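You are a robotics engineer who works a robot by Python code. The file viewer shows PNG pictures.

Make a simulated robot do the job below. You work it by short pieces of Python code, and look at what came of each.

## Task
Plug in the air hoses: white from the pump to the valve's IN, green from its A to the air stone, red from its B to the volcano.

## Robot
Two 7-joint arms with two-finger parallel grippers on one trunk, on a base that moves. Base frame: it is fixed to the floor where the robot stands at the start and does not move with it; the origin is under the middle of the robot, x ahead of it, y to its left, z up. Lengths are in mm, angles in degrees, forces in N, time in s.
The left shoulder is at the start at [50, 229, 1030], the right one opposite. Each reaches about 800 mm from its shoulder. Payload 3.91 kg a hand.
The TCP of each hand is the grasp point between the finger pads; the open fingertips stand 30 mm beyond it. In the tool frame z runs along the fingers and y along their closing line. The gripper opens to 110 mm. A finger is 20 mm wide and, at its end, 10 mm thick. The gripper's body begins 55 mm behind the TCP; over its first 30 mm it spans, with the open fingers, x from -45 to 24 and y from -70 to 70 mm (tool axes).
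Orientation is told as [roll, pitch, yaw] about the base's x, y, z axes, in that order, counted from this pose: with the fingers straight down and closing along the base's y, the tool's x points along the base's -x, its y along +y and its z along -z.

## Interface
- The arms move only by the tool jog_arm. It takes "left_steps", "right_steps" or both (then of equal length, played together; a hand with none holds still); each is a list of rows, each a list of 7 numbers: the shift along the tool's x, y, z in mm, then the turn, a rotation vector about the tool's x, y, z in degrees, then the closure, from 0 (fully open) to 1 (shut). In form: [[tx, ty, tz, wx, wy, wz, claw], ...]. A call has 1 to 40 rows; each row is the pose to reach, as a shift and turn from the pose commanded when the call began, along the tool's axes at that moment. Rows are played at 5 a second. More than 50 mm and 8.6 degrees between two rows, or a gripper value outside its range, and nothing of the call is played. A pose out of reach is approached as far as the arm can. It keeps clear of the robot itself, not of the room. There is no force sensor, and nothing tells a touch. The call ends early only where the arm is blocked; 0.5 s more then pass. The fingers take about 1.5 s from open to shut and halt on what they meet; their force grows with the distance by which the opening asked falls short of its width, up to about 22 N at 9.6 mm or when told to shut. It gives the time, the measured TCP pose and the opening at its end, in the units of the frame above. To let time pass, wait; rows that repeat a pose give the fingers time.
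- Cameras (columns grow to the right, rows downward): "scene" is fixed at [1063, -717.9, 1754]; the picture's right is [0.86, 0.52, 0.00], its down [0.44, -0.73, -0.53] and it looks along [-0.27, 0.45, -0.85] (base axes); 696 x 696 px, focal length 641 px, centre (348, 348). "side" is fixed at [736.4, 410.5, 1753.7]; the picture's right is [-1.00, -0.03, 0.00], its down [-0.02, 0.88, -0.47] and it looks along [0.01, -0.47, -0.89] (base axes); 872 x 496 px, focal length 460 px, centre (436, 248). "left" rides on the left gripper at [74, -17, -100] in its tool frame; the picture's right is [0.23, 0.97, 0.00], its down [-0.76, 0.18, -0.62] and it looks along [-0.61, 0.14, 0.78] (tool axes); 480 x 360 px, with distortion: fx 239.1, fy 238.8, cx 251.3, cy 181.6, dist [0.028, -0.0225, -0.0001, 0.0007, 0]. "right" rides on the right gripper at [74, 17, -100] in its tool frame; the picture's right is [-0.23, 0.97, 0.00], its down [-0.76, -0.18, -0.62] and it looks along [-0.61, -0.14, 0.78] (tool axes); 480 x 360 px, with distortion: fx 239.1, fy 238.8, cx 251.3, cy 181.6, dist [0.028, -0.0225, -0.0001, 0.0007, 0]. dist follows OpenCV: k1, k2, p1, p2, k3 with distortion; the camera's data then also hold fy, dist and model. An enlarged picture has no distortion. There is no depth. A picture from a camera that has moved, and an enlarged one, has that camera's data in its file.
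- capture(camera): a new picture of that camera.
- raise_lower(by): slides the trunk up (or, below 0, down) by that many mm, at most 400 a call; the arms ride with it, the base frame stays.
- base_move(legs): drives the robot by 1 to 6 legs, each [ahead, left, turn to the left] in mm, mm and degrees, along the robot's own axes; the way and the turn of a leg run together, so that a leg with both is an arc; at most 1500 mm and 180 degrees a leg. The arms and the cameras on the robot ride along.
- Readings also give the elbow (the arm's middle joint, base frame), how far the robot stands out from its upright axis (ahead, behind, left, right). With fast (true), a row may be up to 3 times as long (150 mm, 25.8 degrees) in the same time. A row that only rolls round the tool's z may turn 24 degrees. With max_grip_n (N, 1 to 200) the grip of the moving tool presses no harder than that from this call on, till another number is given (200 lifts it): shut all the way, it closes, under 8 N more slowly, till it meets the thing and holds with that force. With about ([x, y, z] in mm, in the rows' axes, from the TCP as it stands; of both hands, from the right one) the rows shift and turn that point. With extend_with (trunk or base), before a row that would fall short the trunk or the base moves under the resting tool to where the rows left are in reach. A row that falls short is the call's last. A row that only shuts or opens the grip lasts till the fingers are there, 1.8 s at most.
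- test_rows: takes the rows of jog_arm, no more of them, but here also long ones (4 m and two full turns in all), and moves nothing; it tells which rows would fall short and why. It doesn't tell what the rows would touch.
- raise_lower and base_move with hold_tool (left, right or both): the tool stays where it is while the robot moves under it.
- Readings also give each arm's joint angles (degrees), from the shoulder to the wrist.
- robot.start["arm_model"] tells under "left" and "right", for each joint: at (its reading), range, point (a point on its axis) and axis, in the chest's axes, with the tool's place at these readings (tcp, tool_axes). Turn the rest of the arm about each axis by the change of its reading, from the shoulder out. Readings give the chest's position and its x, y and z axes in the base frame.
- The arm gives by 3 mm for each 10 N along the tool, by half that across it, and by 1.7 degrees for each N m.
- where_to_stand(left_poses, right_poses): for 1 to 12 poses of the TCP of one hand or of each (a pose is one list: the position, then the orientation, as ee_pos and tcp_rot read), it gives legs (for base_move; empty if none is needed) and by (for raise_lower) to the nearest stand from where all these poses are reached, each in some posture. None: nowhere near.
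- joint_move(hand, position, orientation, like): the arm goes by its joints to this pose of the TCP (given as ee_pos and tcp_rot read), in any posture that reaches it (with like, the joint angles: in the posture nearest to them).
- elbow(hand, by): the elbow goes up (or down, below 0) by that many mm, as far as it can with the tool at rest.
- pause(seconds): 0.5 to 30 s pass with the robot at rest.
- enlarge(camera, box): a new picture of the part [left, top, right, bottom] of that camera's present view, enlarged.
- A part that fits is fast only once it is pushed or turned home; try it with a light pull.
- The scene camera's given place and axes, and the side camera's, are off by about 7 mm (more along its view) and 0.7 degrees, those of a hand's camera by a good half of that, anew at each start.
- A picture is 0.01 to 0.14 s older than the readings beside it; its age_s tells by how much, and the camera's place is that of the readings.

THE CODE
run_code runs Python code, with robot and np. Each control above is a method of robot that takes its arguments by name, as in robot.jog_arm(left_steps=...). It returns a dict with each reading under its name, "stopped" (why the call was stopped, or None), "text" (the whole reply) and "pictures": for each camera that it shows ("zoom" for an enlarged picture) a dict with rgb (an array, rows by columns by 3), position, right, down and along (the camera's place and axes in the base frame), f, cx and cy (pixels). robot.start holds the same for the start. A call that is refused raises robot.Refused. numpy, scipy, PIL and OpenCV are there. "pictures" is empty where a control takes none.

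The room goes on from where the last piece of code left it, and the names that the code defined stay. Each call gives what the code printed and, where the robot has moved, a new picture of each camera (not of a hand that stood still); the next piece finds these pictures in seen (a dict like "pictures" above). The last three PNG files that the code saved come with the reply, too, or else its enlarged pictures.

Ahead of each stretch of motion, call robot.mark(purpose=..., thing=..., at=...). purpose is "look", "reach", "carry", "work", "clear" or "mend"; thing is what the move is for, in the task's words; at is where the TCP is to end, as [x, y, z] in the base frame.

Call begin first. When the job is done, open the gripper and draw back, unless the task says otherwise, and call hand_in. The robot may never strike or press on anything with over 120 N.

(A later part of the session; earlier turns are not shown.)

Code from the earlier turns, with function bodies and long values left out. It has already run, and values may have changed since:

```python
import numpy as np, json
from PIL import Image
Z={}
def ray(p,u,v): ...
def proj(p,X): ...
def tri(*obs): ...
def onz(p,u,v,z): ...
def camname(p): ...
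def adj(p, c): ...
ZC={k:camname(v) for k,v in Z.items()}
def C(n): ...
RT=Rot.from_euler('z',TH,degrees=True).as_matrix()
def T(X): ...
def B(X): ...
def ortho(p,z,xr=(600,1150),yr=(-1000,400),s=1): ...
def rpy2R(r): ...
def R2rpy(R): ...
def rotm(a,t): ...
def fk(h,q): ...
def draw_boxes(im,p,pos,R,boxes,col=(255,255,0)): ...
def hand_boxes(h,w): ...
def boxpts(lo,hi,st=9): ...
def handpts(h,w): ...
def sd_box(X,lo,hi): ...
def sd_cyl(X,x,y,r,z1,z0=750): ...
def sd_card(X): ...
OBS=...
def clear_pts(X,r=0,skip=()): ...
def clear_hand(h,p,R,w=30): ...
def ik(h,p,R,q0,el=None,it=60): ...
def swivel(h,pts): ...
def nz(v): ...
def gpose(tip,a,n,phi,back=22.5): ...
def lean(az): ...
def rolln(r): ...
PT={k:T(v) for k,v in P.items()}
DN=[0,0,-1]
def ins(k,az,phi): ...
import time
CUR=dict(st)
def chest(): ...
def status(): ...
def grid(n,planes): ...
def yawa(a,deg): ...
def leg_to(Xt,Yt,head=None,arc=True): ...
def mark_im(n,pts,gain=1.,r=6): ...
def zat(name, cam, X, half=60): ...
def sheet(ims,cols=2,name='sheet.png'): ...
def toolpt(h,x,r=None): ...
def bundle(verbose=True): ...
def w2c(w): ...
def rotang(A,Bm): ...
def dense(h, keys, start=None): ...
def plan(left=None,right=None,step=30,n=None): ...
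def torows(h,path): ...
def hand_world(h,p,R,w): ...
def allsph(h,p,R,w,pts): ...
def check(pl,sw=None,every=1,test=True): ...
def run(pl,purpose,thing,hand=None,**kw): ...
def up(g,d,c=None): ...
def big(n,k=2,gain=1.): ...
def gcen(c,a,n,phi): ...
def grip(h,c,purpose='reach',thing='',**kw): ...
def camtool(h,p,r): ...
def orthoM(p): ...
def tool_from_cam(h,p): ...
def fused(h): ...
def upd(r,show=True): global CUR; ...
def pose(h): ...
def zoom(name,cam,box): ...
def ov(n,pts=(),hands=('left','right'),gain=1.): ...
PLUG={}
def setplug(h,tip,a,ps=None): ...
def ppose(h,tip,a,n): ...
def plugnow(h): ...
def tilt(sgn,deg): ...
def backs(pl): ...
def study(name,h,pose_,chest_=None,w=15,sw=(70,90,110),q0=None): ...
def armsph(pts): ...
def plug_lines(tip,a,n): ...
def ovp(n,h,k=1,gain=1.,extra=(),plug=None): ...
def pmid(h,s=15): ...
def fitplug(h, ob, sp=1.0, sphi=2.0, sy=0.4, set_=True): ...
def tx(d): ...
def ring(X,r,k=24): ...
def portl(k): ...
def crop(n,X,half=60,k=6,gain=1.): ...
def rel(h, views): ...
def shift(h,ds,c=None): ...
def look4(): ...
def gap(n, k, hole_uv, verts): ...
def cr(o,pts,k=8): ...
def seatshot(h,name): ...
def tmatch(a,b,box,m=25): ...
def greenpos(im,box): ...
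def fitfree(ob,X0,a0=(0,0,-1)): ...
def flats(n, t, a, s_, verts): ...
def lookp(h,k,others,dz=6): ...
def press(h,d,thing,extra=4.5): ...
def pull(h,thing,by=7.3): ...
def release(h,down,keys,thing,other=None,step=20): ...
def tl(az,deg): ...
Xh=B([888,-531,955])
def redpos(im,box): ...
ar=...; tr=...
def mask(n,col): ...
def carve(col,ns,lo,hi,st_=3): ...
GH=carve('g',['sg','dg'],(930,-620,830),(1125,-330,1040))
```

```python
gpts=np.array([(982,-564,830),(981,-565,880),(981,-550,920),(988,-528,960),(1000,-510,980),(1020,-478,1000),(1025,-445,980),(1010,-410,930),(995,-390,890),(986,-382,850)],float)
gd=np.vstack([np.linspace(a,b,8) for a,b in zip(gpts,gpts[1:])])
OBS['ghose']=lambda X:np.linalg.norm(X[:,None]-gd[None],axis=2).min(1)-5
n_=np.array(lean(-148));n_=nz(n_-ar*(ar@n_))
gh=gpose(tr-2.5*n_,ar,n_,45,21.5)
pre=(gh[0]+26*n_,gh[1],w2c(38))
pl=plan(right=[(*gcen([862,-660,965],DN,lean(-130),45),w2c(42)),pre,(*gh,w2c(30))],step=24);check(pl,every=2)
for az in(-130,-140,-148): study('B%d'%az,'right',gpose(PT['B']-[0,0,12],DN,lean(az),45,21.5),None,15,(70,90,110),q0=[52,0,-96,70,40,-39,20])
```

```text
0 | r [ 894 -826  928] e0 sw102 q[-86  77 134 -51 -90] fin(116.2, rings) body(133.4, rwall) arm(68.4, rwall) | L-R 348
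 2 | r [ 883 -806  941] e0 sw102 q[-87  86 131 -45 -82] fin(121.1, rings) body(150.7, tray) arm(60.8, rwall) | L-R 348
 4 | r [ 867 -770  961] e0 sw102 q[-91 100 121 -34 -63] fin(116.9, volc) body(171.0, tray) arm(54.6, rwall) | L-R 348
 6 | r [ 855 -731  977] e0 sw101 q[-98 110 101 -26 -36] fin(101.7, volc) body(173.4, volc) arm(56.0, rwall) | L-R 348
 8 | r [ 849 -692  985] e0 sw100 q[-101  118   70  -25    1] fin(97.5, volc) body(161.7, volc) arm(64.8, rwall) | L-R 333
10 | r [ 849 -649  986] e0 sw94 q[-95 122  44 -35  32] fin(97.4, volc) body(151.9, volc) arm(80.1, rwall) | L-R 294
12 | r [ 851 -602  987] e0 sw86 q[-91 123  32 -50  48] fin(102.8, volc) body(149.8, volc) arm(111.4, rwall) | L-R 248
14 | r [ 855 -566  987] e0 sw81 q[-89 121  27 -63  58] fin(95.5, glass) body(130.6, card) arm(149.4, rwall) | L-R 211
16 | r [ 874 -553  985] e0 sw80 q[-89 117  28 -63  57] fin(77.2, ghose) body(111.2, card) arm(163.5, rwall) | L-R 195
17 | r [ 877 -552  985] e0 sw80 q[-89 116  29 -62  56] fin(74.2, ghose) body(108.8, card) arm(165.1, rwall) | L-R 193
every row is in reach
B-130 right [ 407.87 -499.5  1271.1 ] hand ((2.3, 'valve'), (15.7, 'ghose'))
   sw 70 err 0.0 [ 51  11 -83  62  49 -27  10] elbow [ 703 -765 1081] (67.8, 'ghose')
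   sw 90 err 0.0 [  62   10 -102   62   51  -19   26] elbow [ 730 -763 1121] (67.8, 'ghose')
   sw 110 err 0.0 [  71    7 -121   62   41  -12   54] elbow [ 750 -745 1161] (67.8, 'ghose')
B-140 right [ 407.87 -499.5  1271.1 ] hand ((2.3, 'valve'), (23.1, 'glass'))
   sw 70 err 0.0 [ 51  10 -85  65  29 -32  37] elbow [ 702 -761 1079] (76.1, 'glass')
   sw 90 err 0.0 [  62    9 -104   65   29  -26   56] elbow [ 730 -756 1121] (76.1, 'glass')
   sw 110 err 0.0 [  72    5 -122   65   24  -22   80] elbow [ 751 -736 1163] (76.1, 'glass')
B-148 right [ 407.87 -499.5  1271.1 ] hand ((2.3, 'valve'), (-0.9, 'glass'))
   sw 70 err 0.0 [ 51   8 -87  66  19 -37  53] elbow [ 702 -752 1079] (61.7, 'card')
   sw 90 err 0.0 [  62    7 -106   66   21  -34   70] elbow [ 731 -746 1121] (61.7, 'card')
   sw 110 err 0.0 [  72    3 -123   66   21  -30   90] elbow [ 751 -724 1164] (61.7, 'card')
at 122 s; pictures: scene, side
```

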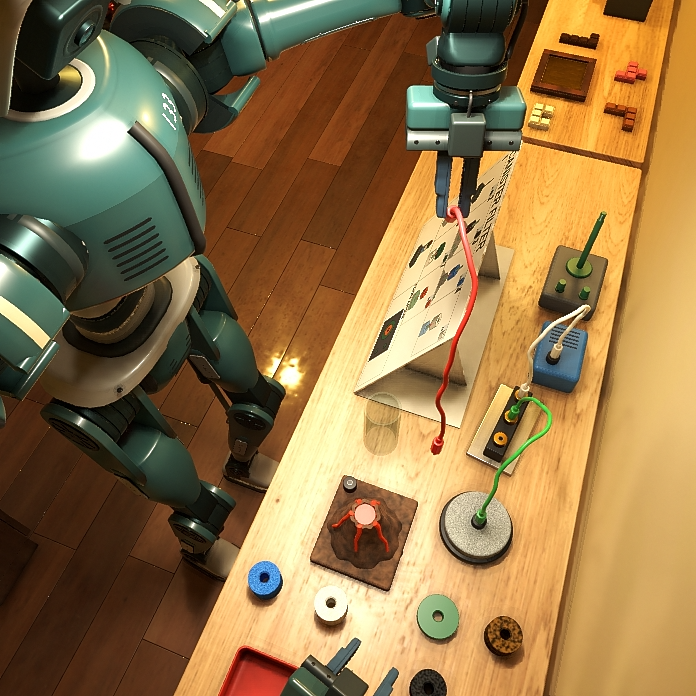

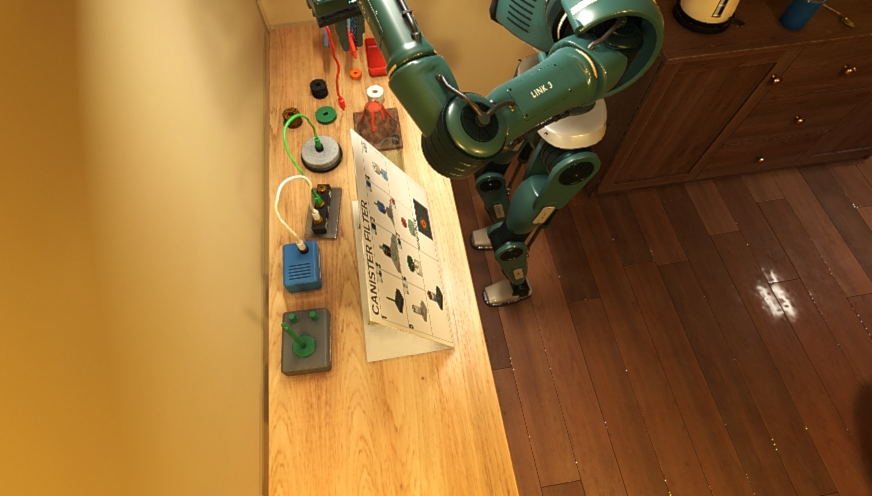

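```python
upd()
print(status())
import inspect
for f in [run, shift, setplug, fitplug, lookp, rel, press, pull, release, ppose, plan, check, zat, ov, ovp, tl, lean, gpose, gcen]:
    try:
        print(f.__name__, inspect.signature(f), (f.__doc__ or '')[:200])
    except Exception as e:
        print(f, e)
print(type(pl), pl.keys() if isinstance(pl,dict) else len(pl))
print(tr, ar)
```

```text
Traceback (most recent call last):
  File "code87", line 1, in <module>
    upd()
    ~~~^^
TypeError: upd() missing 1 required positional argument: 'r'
at 122 s; pictures: none, as the robot has not moved
```

```python
status()
for row in pl['right']: print(np.round(row[0],1), round(row[2],2))
```

```text
t 117.6 stopped None chest [ 407.87 -499.5  1271.1 ] head [495.4, -417.4, 11.0] out [532.0, 295.0, 469.0, 559.0]
  left [ 835.23 -388.57 1264.56] rpy [0.3, -14.0, -60.4] w 12.9 q [ 100   37  -69  103  105 -100   -1] sw 78 arm (271.2, 'wall') hand ((208.1, 'card'), (234.3, 'wall'))
  right [ 895.5  -828.54  926.65] rpy [-0.3, -45.2, 85.0] w 44.0 q [ 59  65 -86  76 135 -52 -91] sw 101 arm (69.1, 'rwall') hand ((115.9, 'rings'), (130.7, 'rwall'))
[ 894.1 -826.1  928.3] 0.6
[ 889.9 -818.6  933.2] 0.6
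[ 883.3 -806.   941.2] 0.6
[ 874.9 -788.5  951.5] 0.61
[ 867.  -769.8  961.3] 0.61
[ 860.4 -750.7  969.9] 0.61
[ 855.  -731.4  977. ] 0.61
[ 851.2 -711.7  982.2] 0.61
[ 848.9 -691.8  985.4] 0.62
[ 848.4 -671.5  986.2] 0.62
[ 848.7 -649.2  986.4] 0.63
[ 849.4 -625.5  986.5] 0.63
[ 850.7 -602.3  986.5] 0.64
[ 852.6 -581.5  986.6] 0.65
[ 855.1 -565.7  986.6] 0.65
[ 864.5 -557.1  986. ] 0.69
[ 874.1 -552.9  985.3] 0.72
[ 877.2 -551.6  985. ] 0.73
at 122 s; pictures: none, as the robot has not moved
```

```python
check(pl,every=3)
r=run(pl,'reach','red hose')
zat('h','right',B(tr+np.array([0,0,20])),45)
zat('s','scene',B(tr+np.array([0,0,20])),60)
zat('d','side',B(tr+np.array([0,0,20])),60)
sheet([big('h',2,1.3),ov('s'),ov('d')],2)
```

```text
 0 | r [ 894 -826  928] e0 sw102 q[-86  77 134 -51 -90] fin(116.2, rings) body(133.4, rwall) arm(68.4, rwall) | L-R 348
 3 | r [ 875 -789  951] e0 sw102 q[-89  93 127 -39 -74] fin(127.0, volc) body(161.0, tray) arm(56.8, rwall) | L-R 348
 6 | r [ 855 -731  977] e0 sw101 q[-98 110 101 -26 -36] fin(101.7, volc) body(173.4, volc) arm(56.0, rwall) | L-R 348
 9 | r [ 848 -672  986] e0 sw97 q[-98 120  56 -28  18] fin(97.8, volc) body(156.1, volc) arm(70.6, rwall) | L-R 314
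12 | r [ 851 -602  987] e0 sw86 q[-91 123  32 -50  48] fin(102.8, volc) body(149.8, volc) arm(111.4, rwall) | L-R 248
15 | r [ 865 -557  986] e0 sw80 q[-89 119  27 -63  57] fin(87.1, ghose) body(118.8, card) arm(158.2, rwall) | L-R 201
17 | r [ 877 -552  985] e0 sw80 q[-89 116  29 -62  56] fin(74.2, ghose) body(108.8, card) arm(165.1, rwall) | L-R 193
every row is in reach
t 126.2 stopped None chest [ 408.08 -500.05 1269.2 ] head [495.4, -417.4, 11.0] out [505.0, 295.0, 469.0, 461.0]
  left [ 835.23 -388.57 1264.46] rpy [0.3, -14.0, -60.4] w 12.9 q [ 100   37  -69  103  105 -100   -1] sw 78 arm (270.6, 'wall') hand ((208.0, 'card'), (234.3, 'wall'))
  right [ 876.78 -551.26  986.27] rpy [-5.6, -41.2, 46.3] w 30.9 q [ 63  38 -88 116  29 -63  55] sw 79 arm (165.6, 'rwall') hand ((74.7, 'ghose'), (108.9, 'card'))
  err right [-0.44  0.3   1.23] 0.31 deg
at 126 s; pictures: scene, right, side, sheet.png
```

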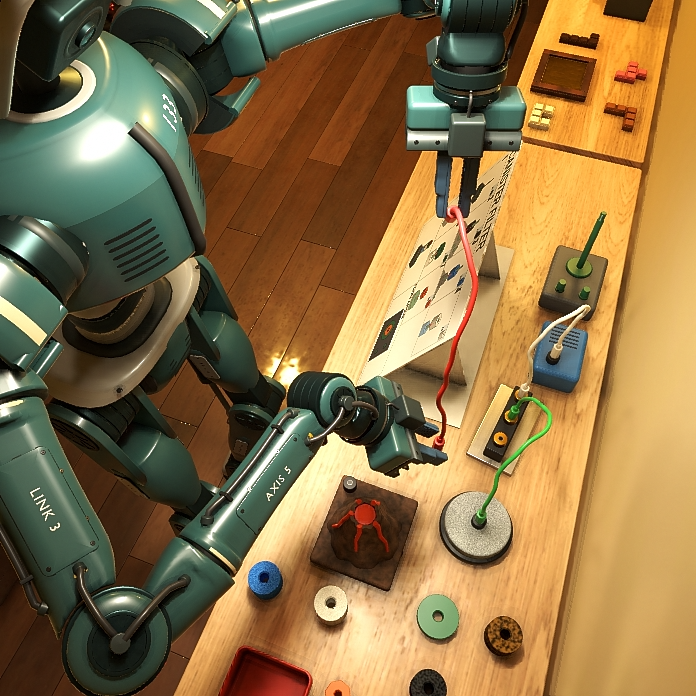

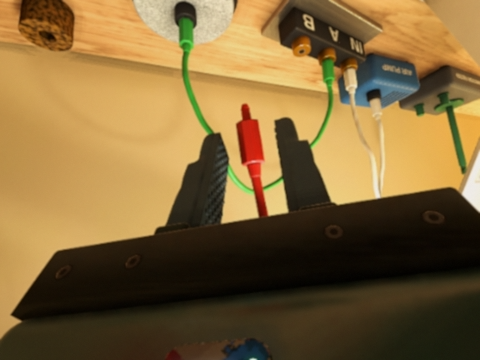

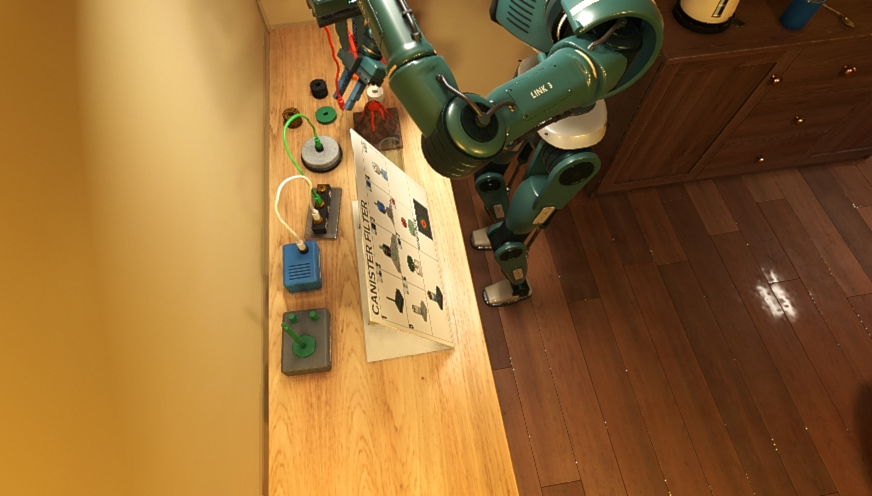

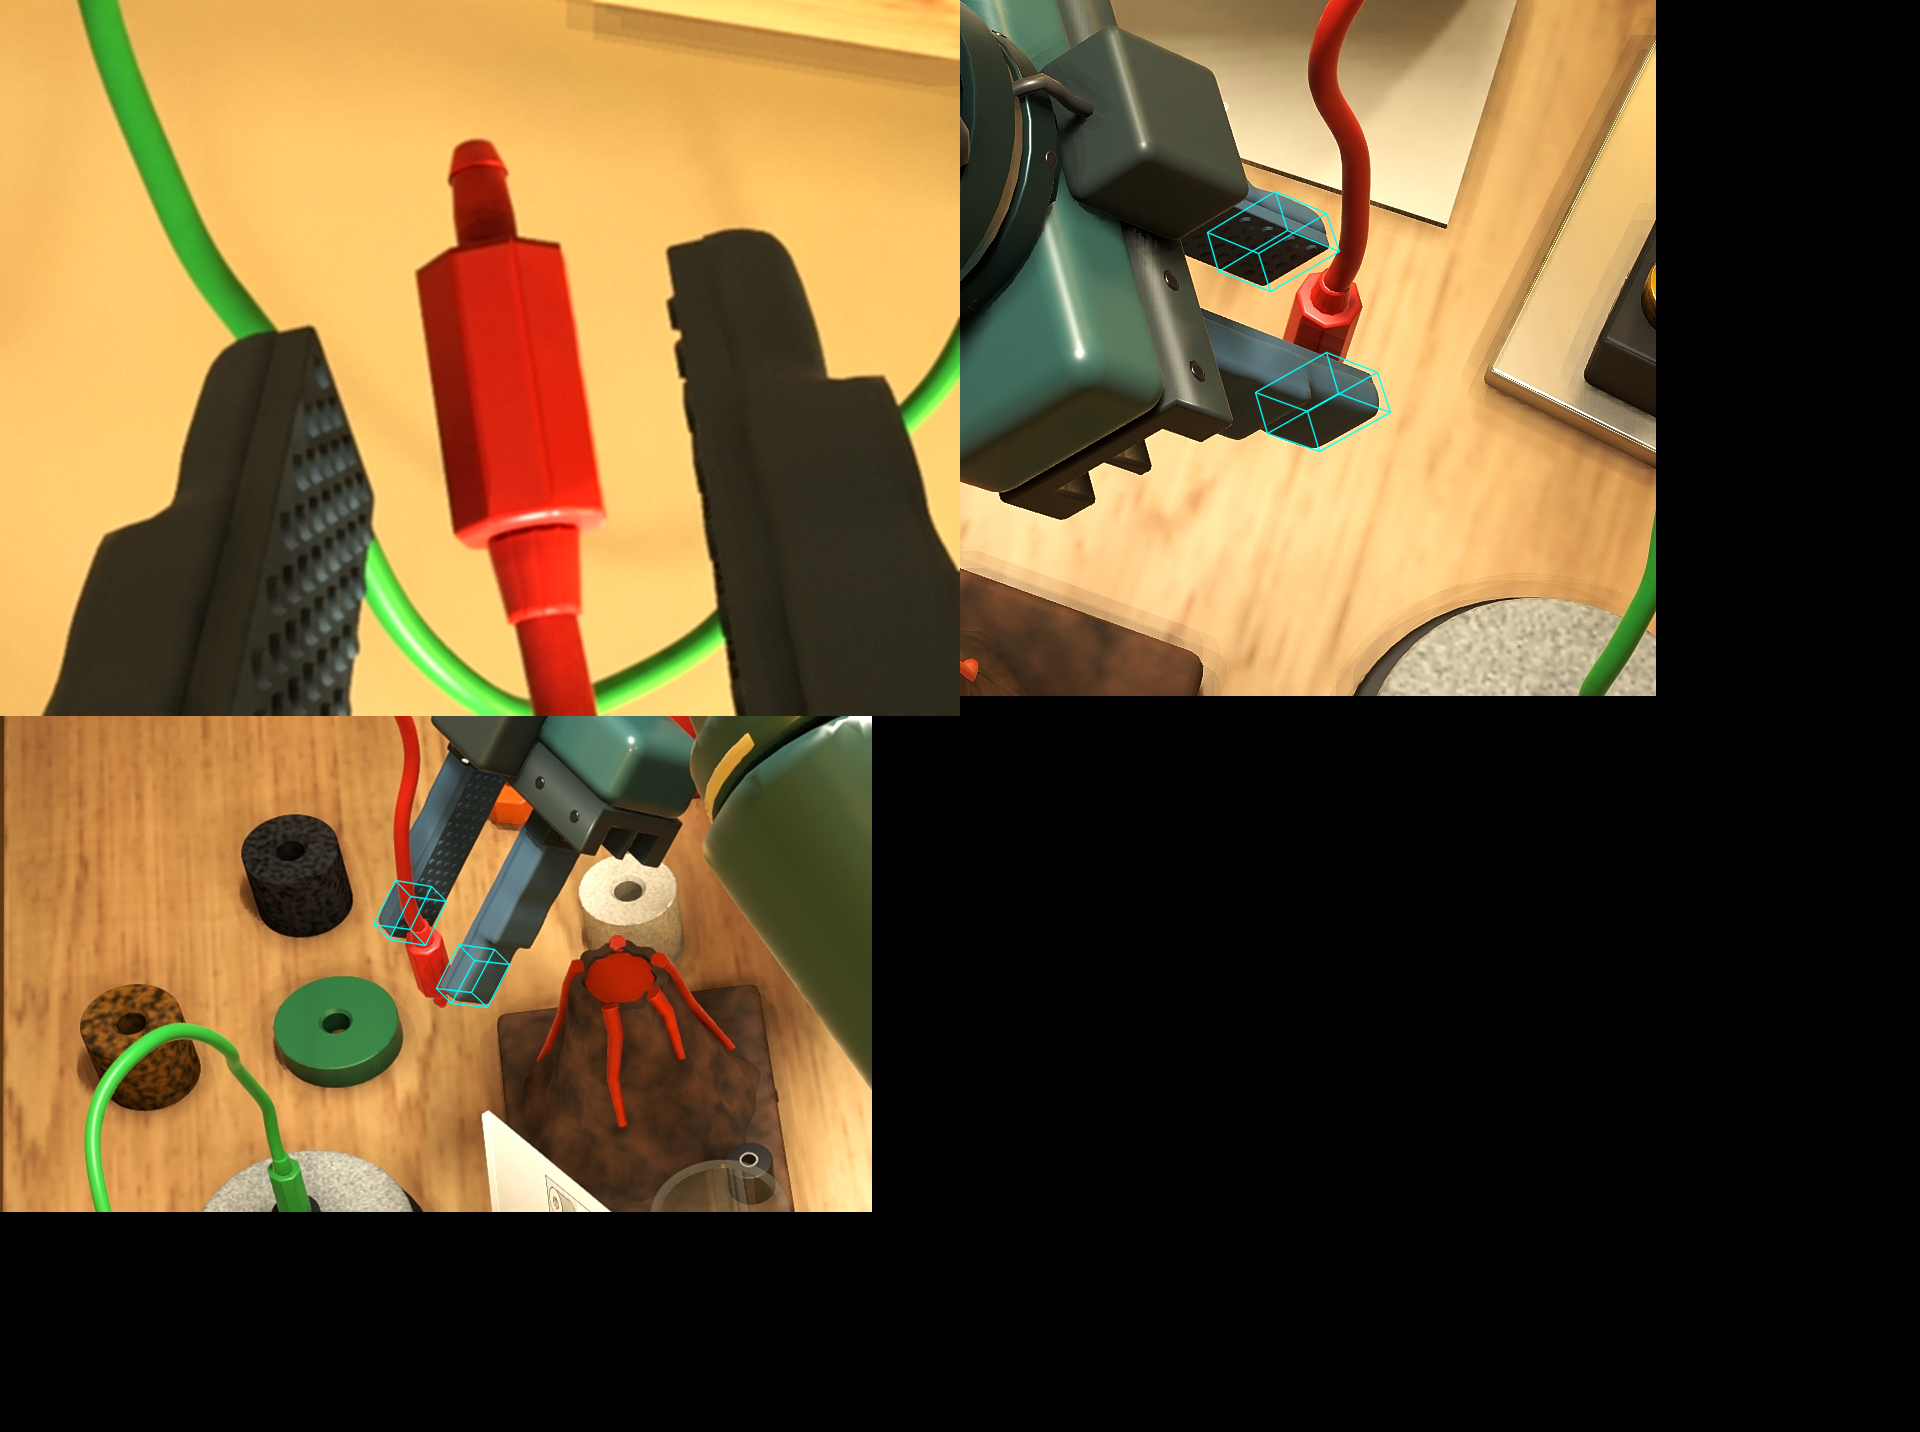

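```python
setplug('right',tr,ar)
print(PLUG['left'])
sheet([ovp('h','right',2,1.3),ovp('s','right',1),ovp('d','right',1)],2)
```

```text
right plug in tool (array([17.55, -0.31, 44.56]), array([0.71, 0.  , 0.71])) phi 44.869707451351836
(array([15.25, -0.34, 46.14]), array([ 0.72, -0.01,  0.7 ]))
at 126 s; pictures: sheet.png
```

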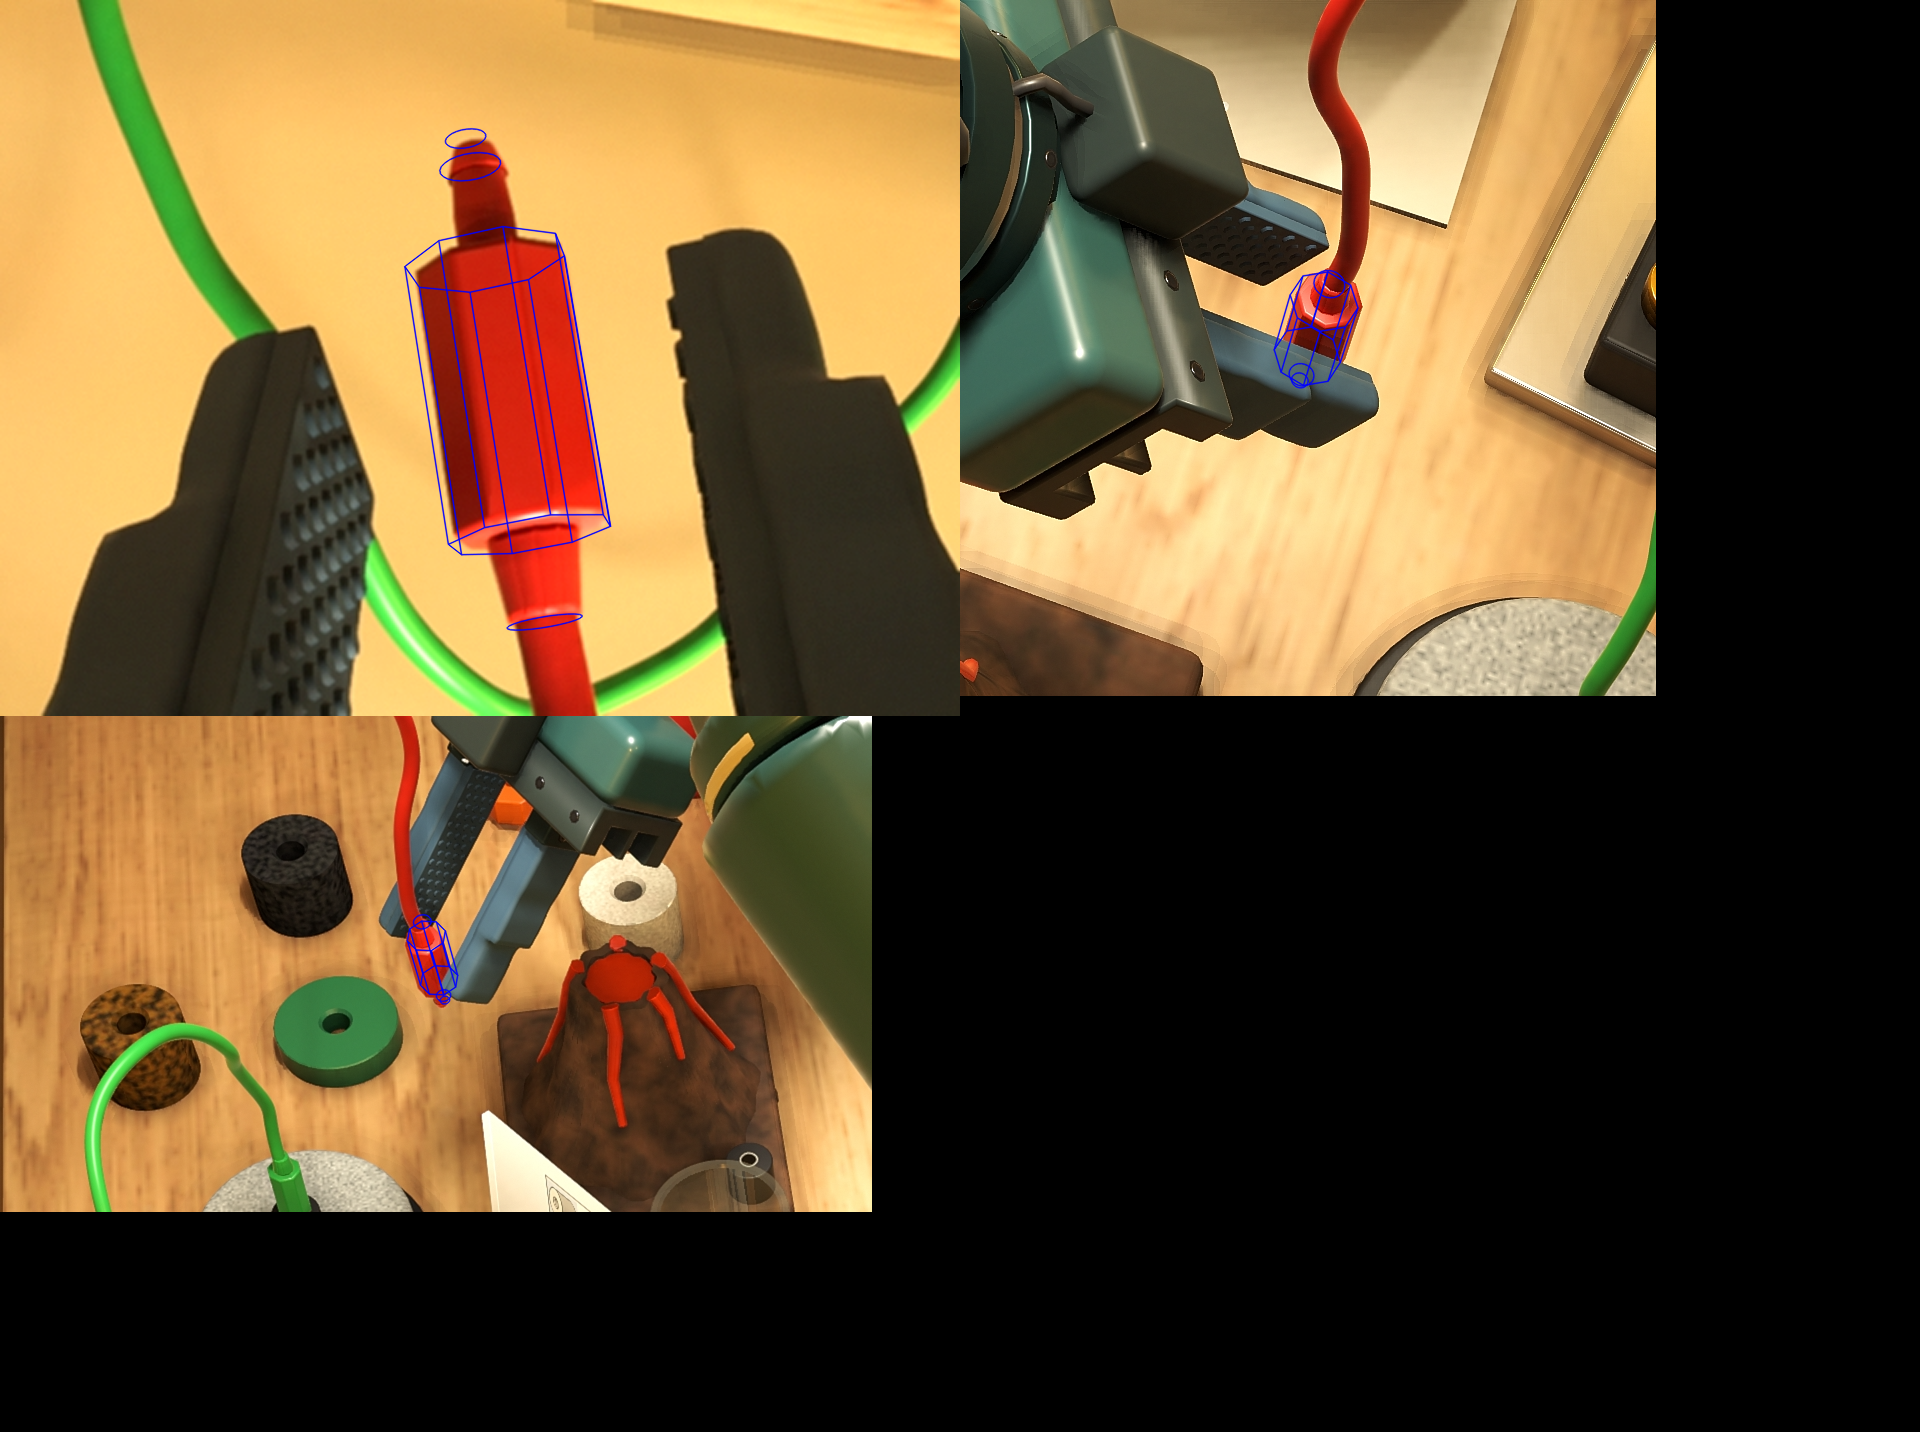

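```python
Xm=B(tr-ar*23)
zat('s','scene',Xm,30);zat('d','side',Xm,30)
sheet([crop('s',Xm,70,6,1.2),crop('d',Xm,70,6,1.2)],2)
```

```text
s origin 278 275 k 6
d origin 367 176 k 6
at 126 s; pictures: sheet.png
```

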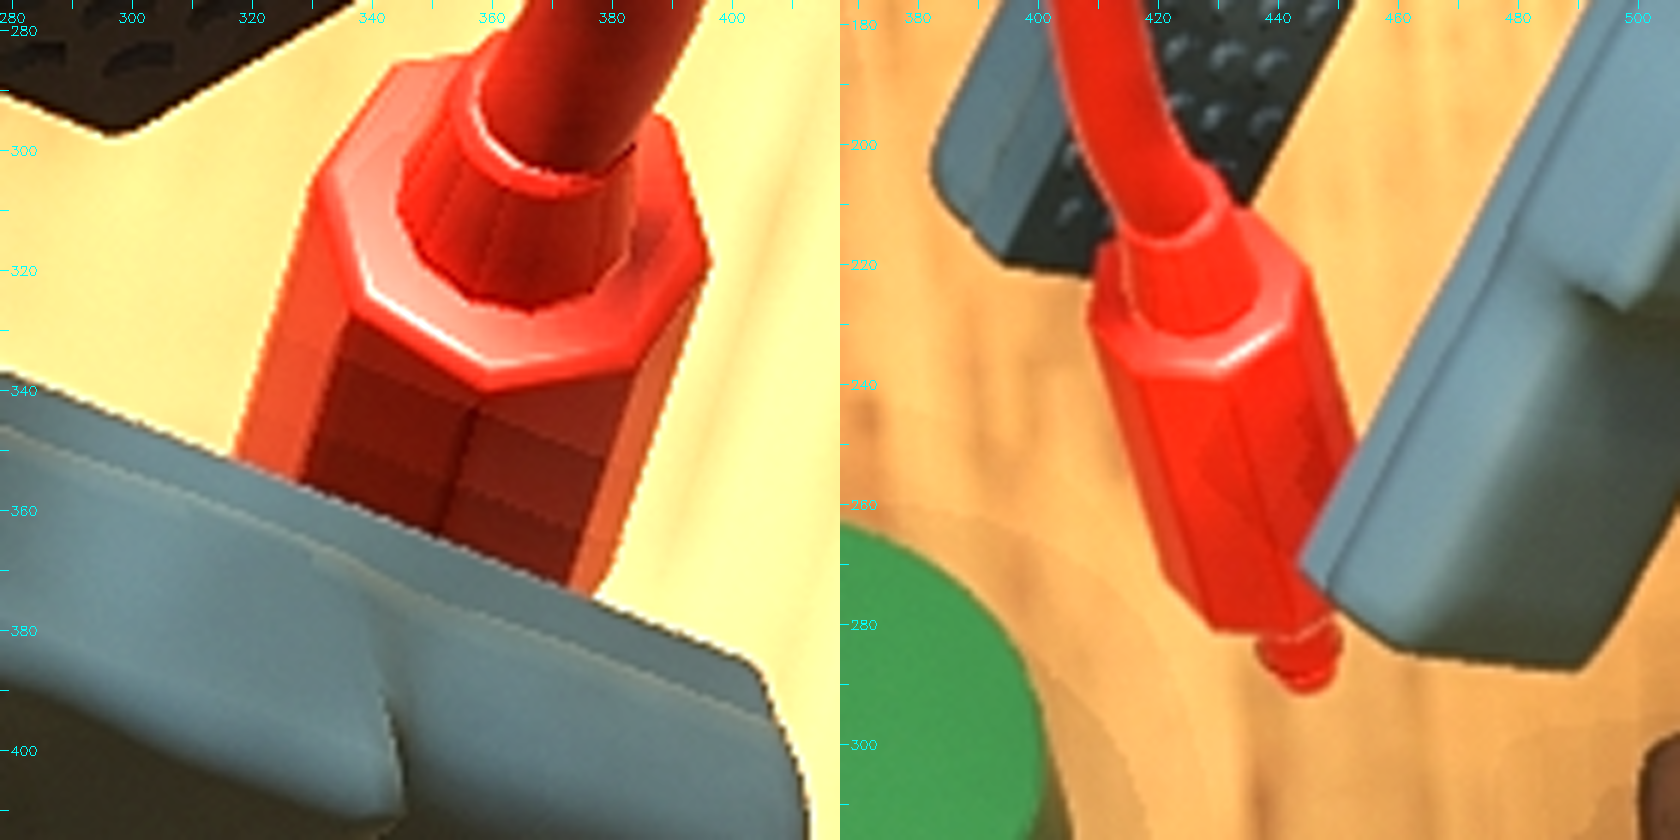

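```python
t2,a2=fitfree([('s',38,363.5,311.5,1.5),('d',38,426.8,224.5,1.5),('d',2.8,443.4,282.5,1.5),('h',2.8,239,86.5,.4),('h',38,264.5,264,.4),('h',12,244.5,135,.8)],tr,ar)
setplug('right',t2,a2)
t,a=PLUG['right'];print('mid',t-25*a,'grip',t-22.5*a)
t,a=PLUG['left'];print('left mid',t-25*a)
sheet([ovp('h','right',2,1.3),ovp('s','right',1),ovp('d','right',1)],2)
```

```text
tip [ 894.91 -543.88  940.55] axis [ 0.02 -0.06 -1.  ] res [-0.   -0.07  0.42  0.07 -0.52 -0.56  0.56 -0.17 -0.14  0.22  0.54  0.19 -0.81]
right plug in tool (array([15.87, -0.07, 47.13]), array([0.67, 0.01, 0.74])) phi 42.10113691979751
mid [-0.89 -0.4  28.59] grip [ 0.78 -0.37 30.44]
left mid [-2.68 -0.11 28.73]
at 126 s; pictures: sheet.png
```

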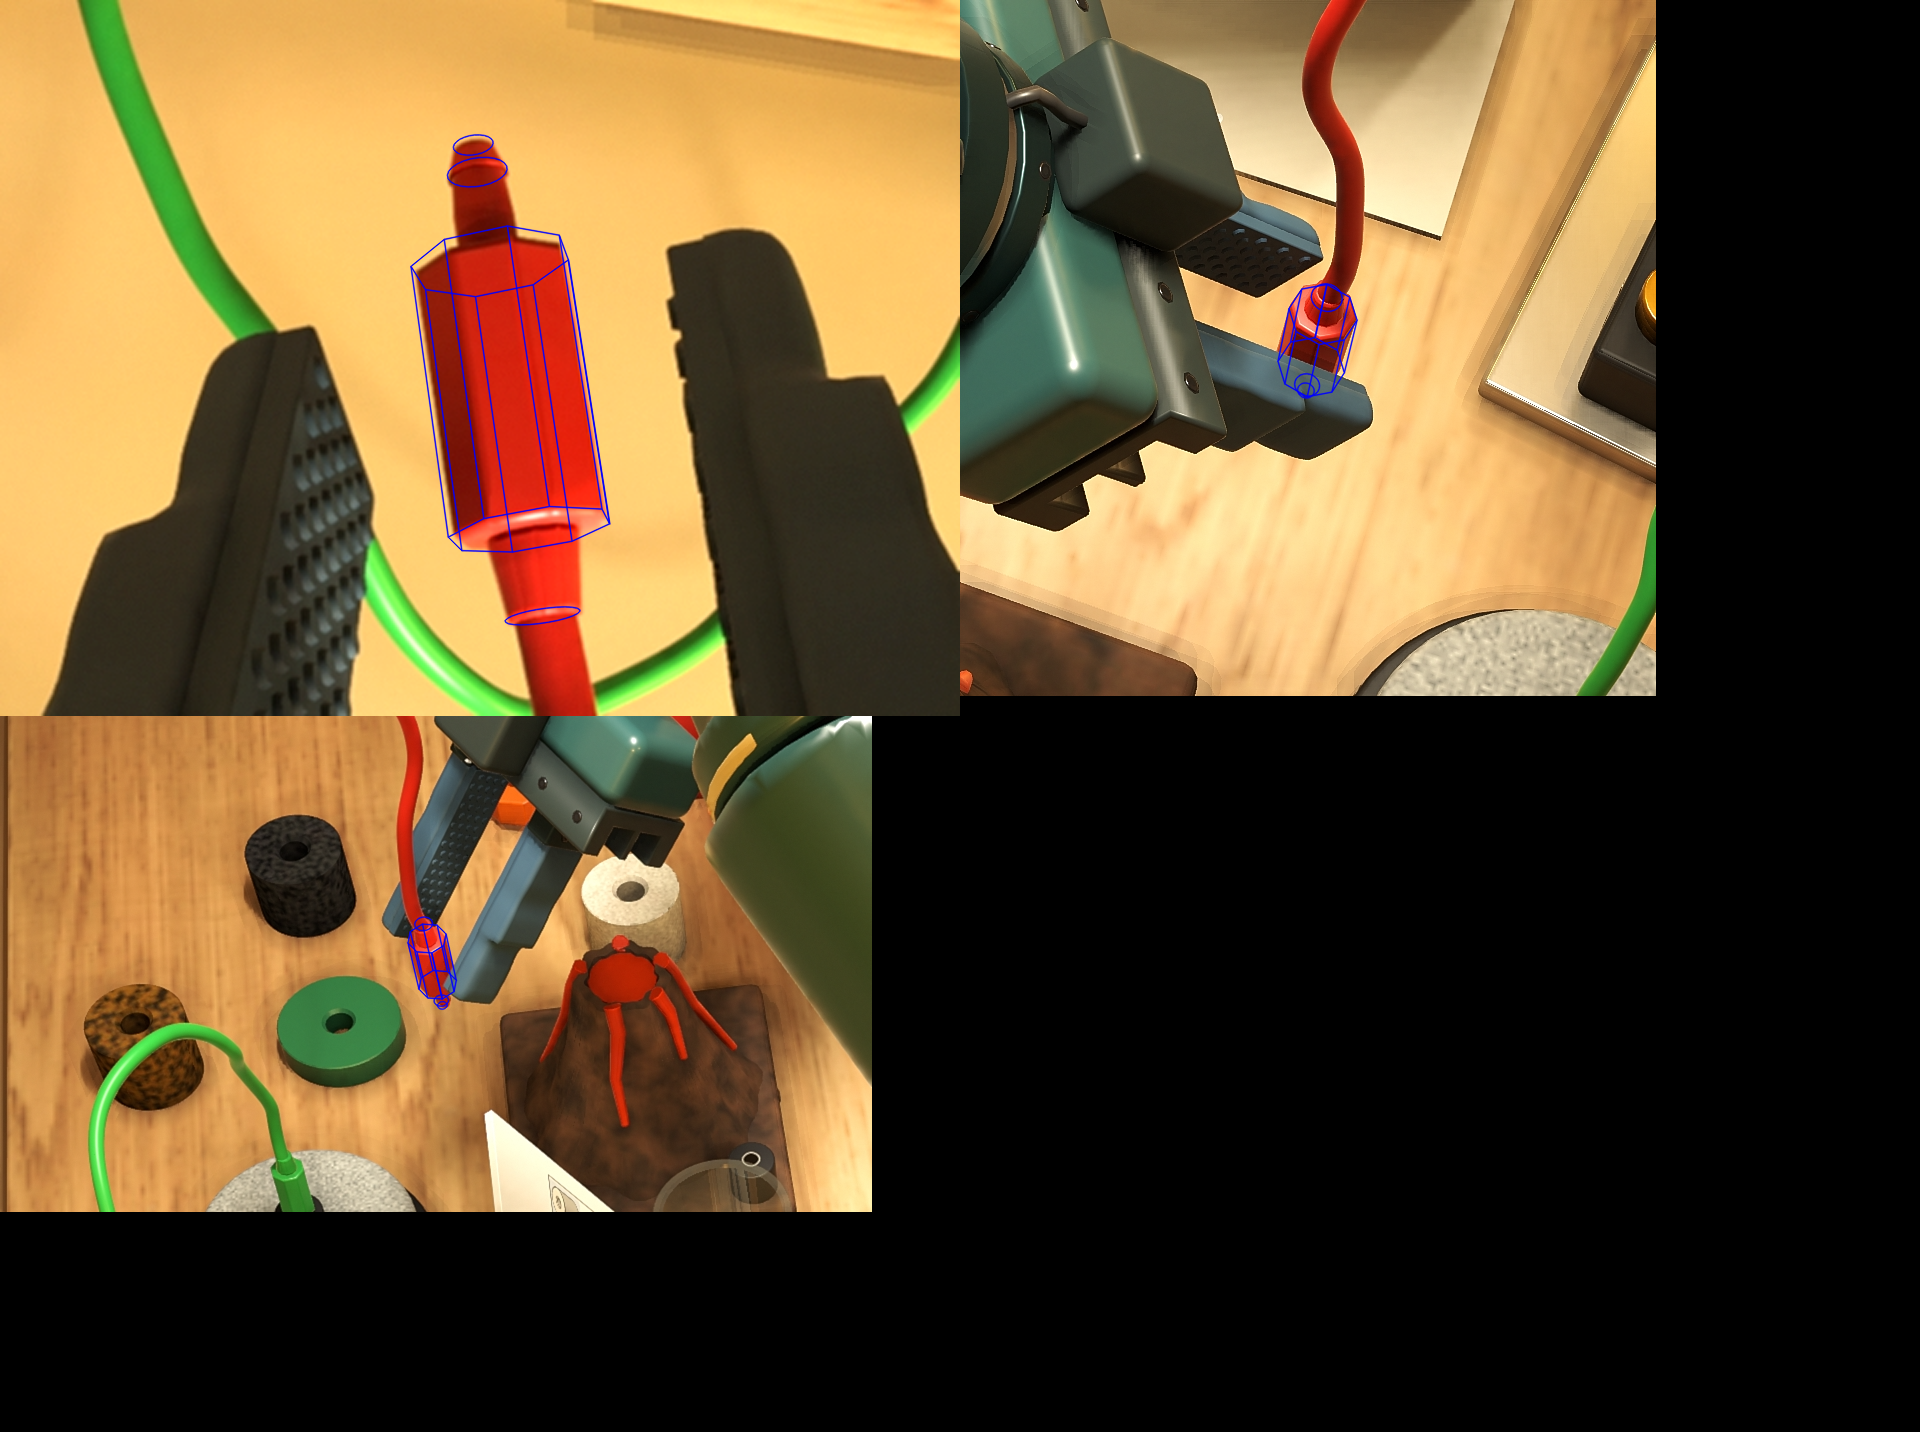

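```python
pl={'right':shift('right',[[0,0,0]],w2c(18))+shift('right',[[0,0,0]],w2c(12))+shift('right',[[0,0,0]]*3,1.)}
r=run(pl,'reach','red hose')
Xm=B(plugnow('right')[0]-plugnow('right')[1]*20)
zat('h','right',Xm,35);zat('s','scene',Xm,30);zat('d','side',Xm,30)
sheet([big('h',2,1.3),ovp('h','right',2,1.3),crop('s',Xm,70,6,1.2),crop('d',Xm,70,6,1.2)],2)
```

```text
t 127.5 stopped None chest [ 408.08 -500.05 1269.2 ] head [495.4, -417.4, 11.0] out [501.0, 295.0, 469.0, 460.0]
  left [ 835.23 -388.57 1264.51] rpy [0.3, -14.0, -60.4] w 12.9 q [ 100   37  -69  103  105 -100   -1] sw 78 arm (270.6, 'wall') hand ((208.0, 'card'), (234.3, 'wall'))
  right [ 877.   -551.2   986.32] rpy [-5.6, -41.2, 46.3] w 12.8 q [ 63  38 -88 116  29 -63  55] sw 79 arm (165.6, 'rwall') hand ((76.8, 'ghose'), (108.8, 'card'))
  err right [0.22 0.05 0.05] 0.01 deg
s origin 280 275 k 6
d origin 367 179 k 6
at 128 s; pictures: scene, right, side, sheet.png
```

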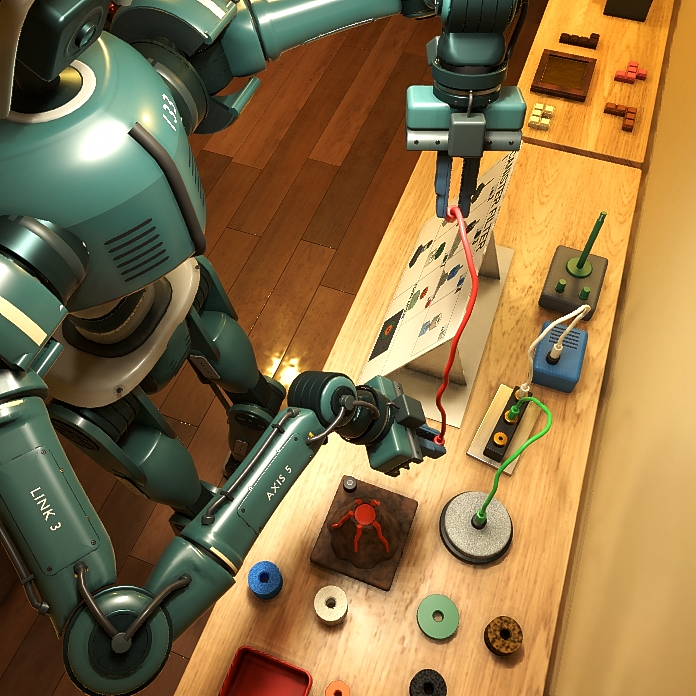

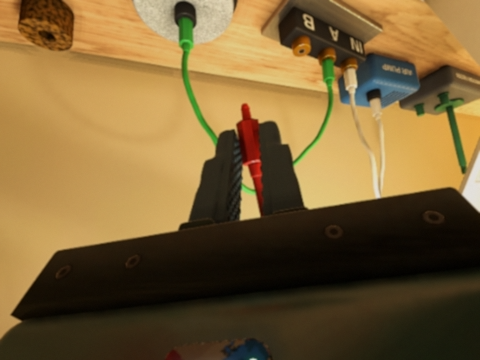

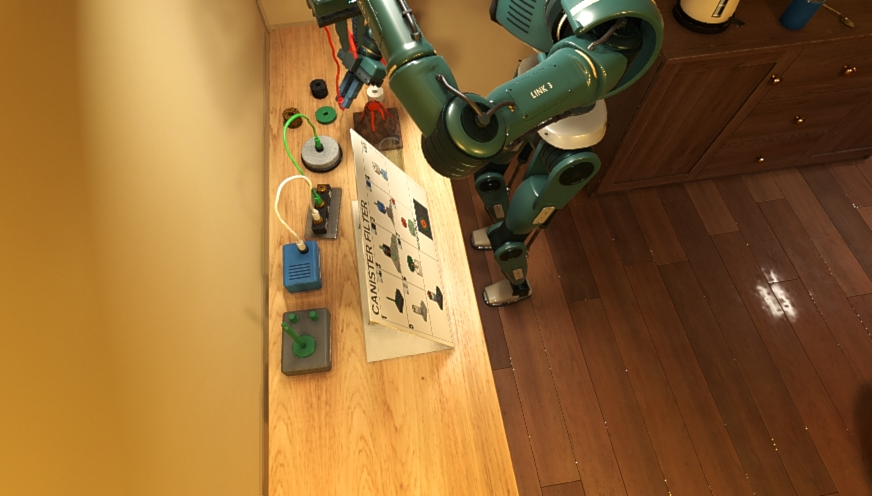

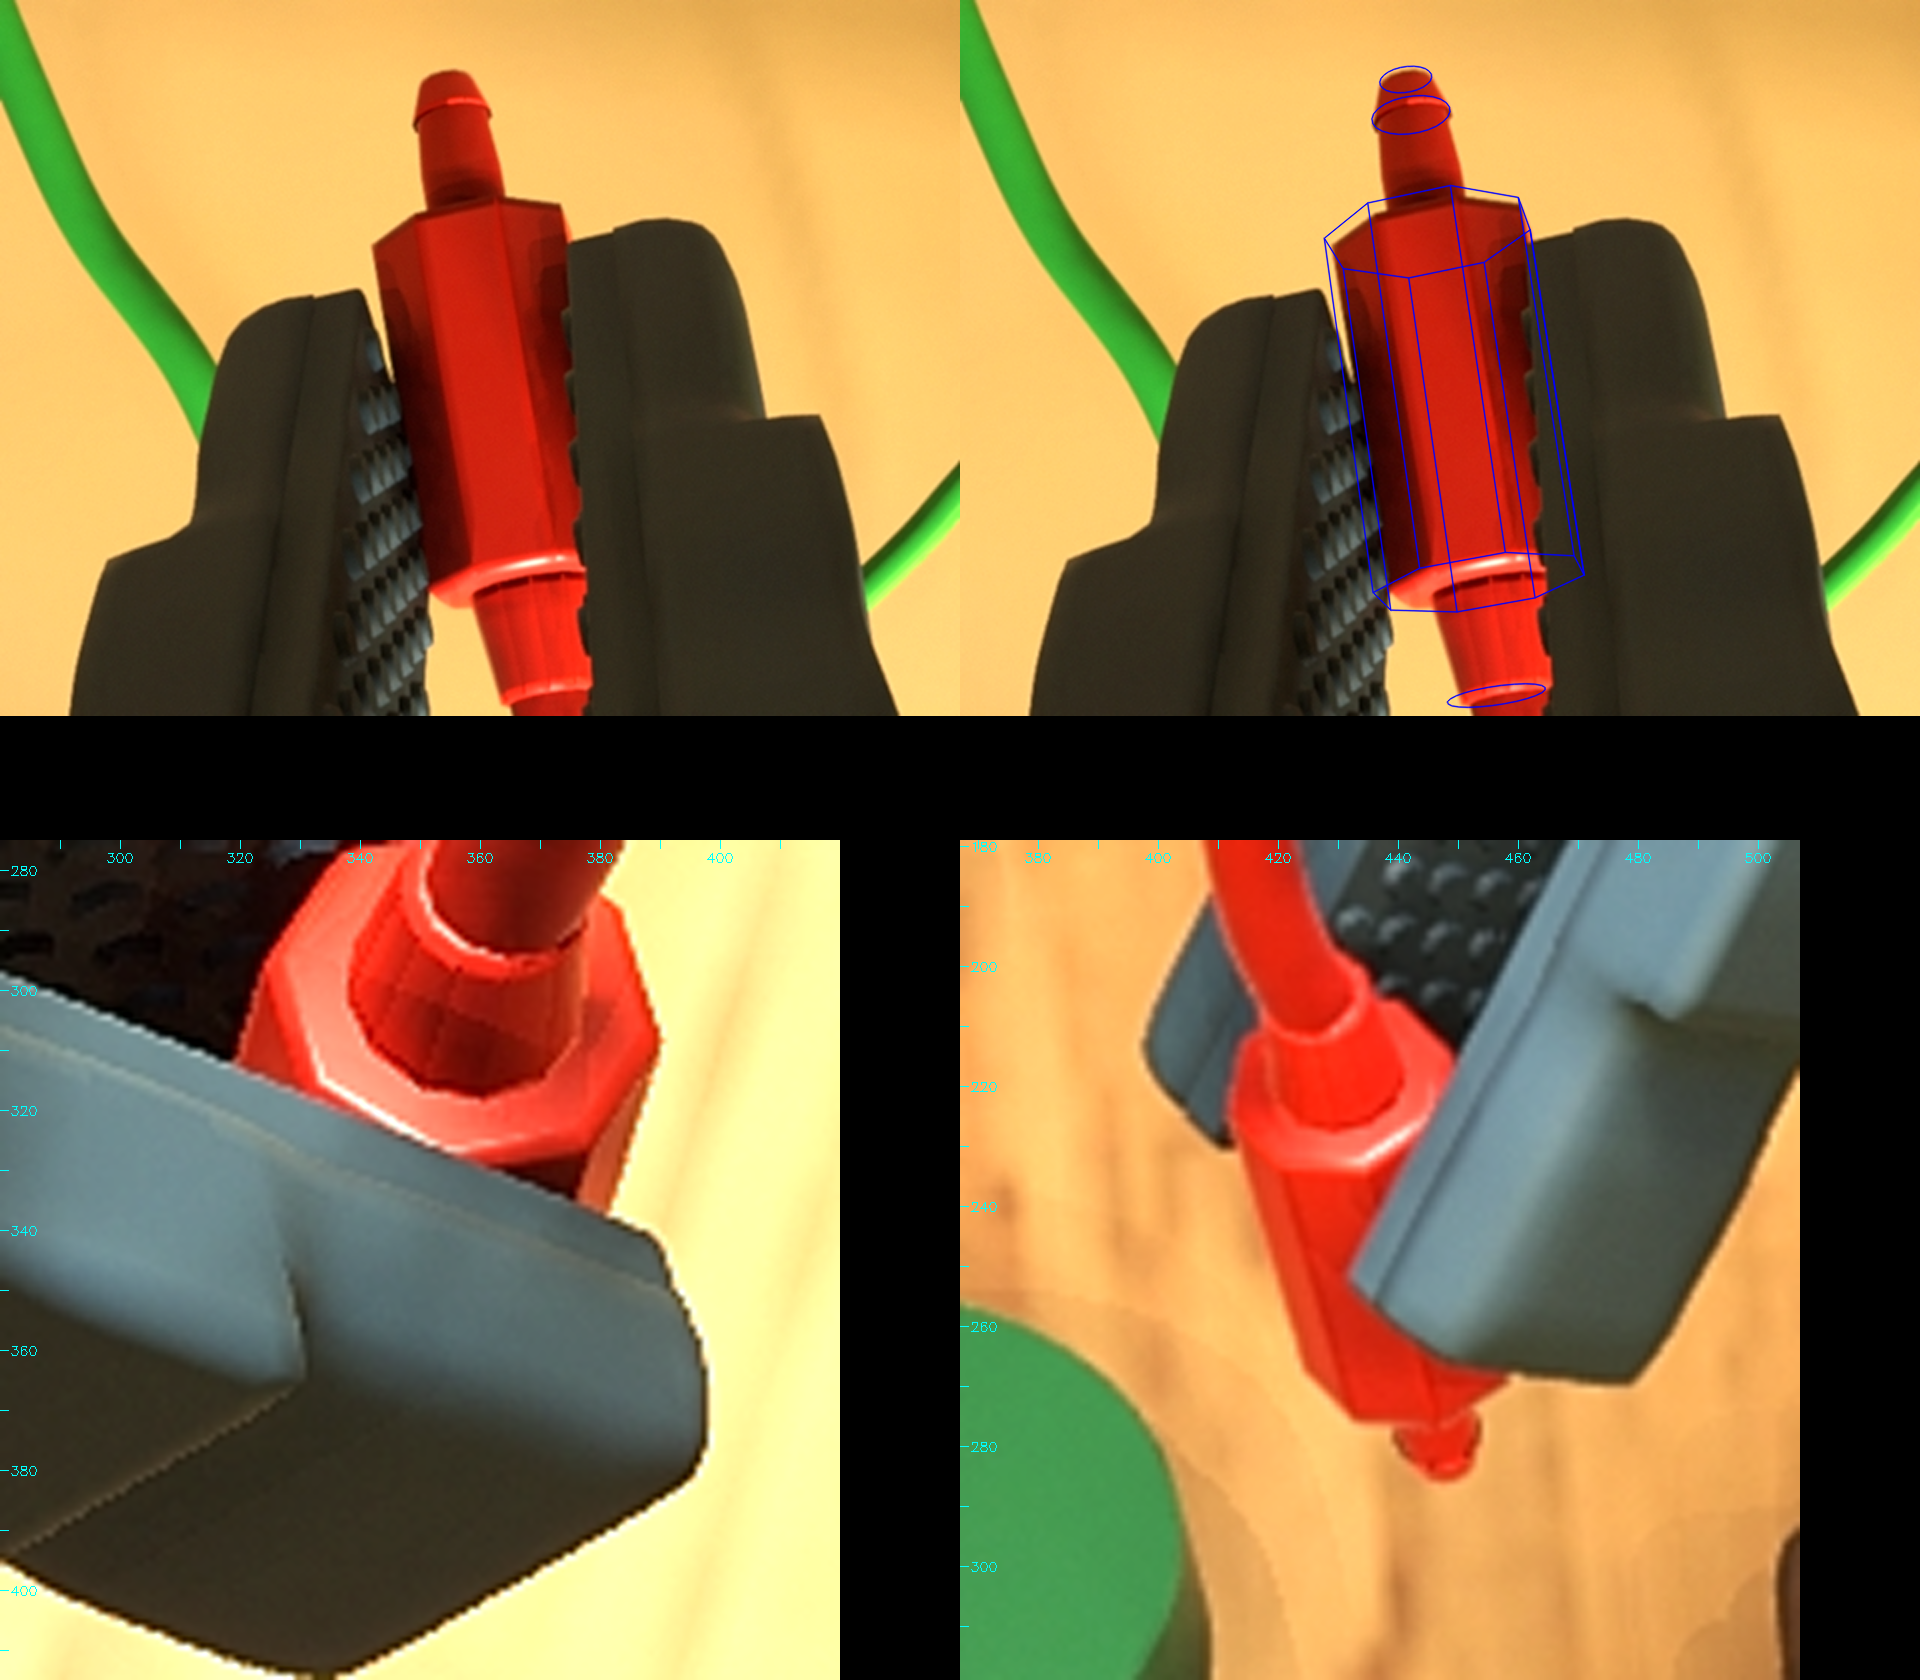

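```python
fitplug('right',[('h',2.8,226.5,58.3,.2),('h',46,273.5,347,.4),('s',38,357,302,1.5),('d',38,430,218.5,1.5),('d',2.8,446.7,277.3,1.5)])
for az in (-134,-136,-138):
    g=ppose('right',PT['B']+[0,0,6],DN,lean(az));print(az,np.round(g[0],1),clear_hand('right',*g,15))
    g=ppose('right',PT['B']+[0,0,-13],DN,lean(az));print('   seated',clear_hand('right',*g,15),'open',clear_hand('right',*g,30))
print(OBS.keys())
```

```text
right [15.85  0.03 46.95] [ 0.67 -0.    0.74] phi 42.2 res [ 0.15 -0.05  0.05 -0.06 -0.15 -0.03 -0.17  0.09  0.32  0.04  0.54  0.12 -0.3  -0.69  0.38]
-134 [ 965.9 -440.6  863.9] ((22.0, 'gA'), (13.9, 'ghose'))
   seated ((3.4, 'valve'), (19.0, 'ghose')) open ((3.4, 'valve'), (19.0, 'ghose'))
-136 [ 965.4 -440.1  863.9] ((21.5, 'gA'), (16.6, 'ghose'))
   seated ((3.4, 'valve'), (20.9, 'ghose')) open ((3.4, 'valve'), (20.9, 'ghose'))
-138 [ 964.9 -439.6  863.9] ((21.1, 'gA'), (19.5, 'ghose'))
   seated ((3.4, 'valve'), (23.2, 'ghose')) open ((3.4, 'valve'), (23.2, 'ghose'))
dict_keys(['table', 'wall', 'rwall', 'card', 'strut', 'pump', 'filter', 'rod', 'valve', 'stone', 'volc', 'glass', 'blue', 'rings', 'tray', 'wplugs', 'gA', 'gS', 'ghose'])
at 128 s; pictures: none, as the robot has not moved
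```

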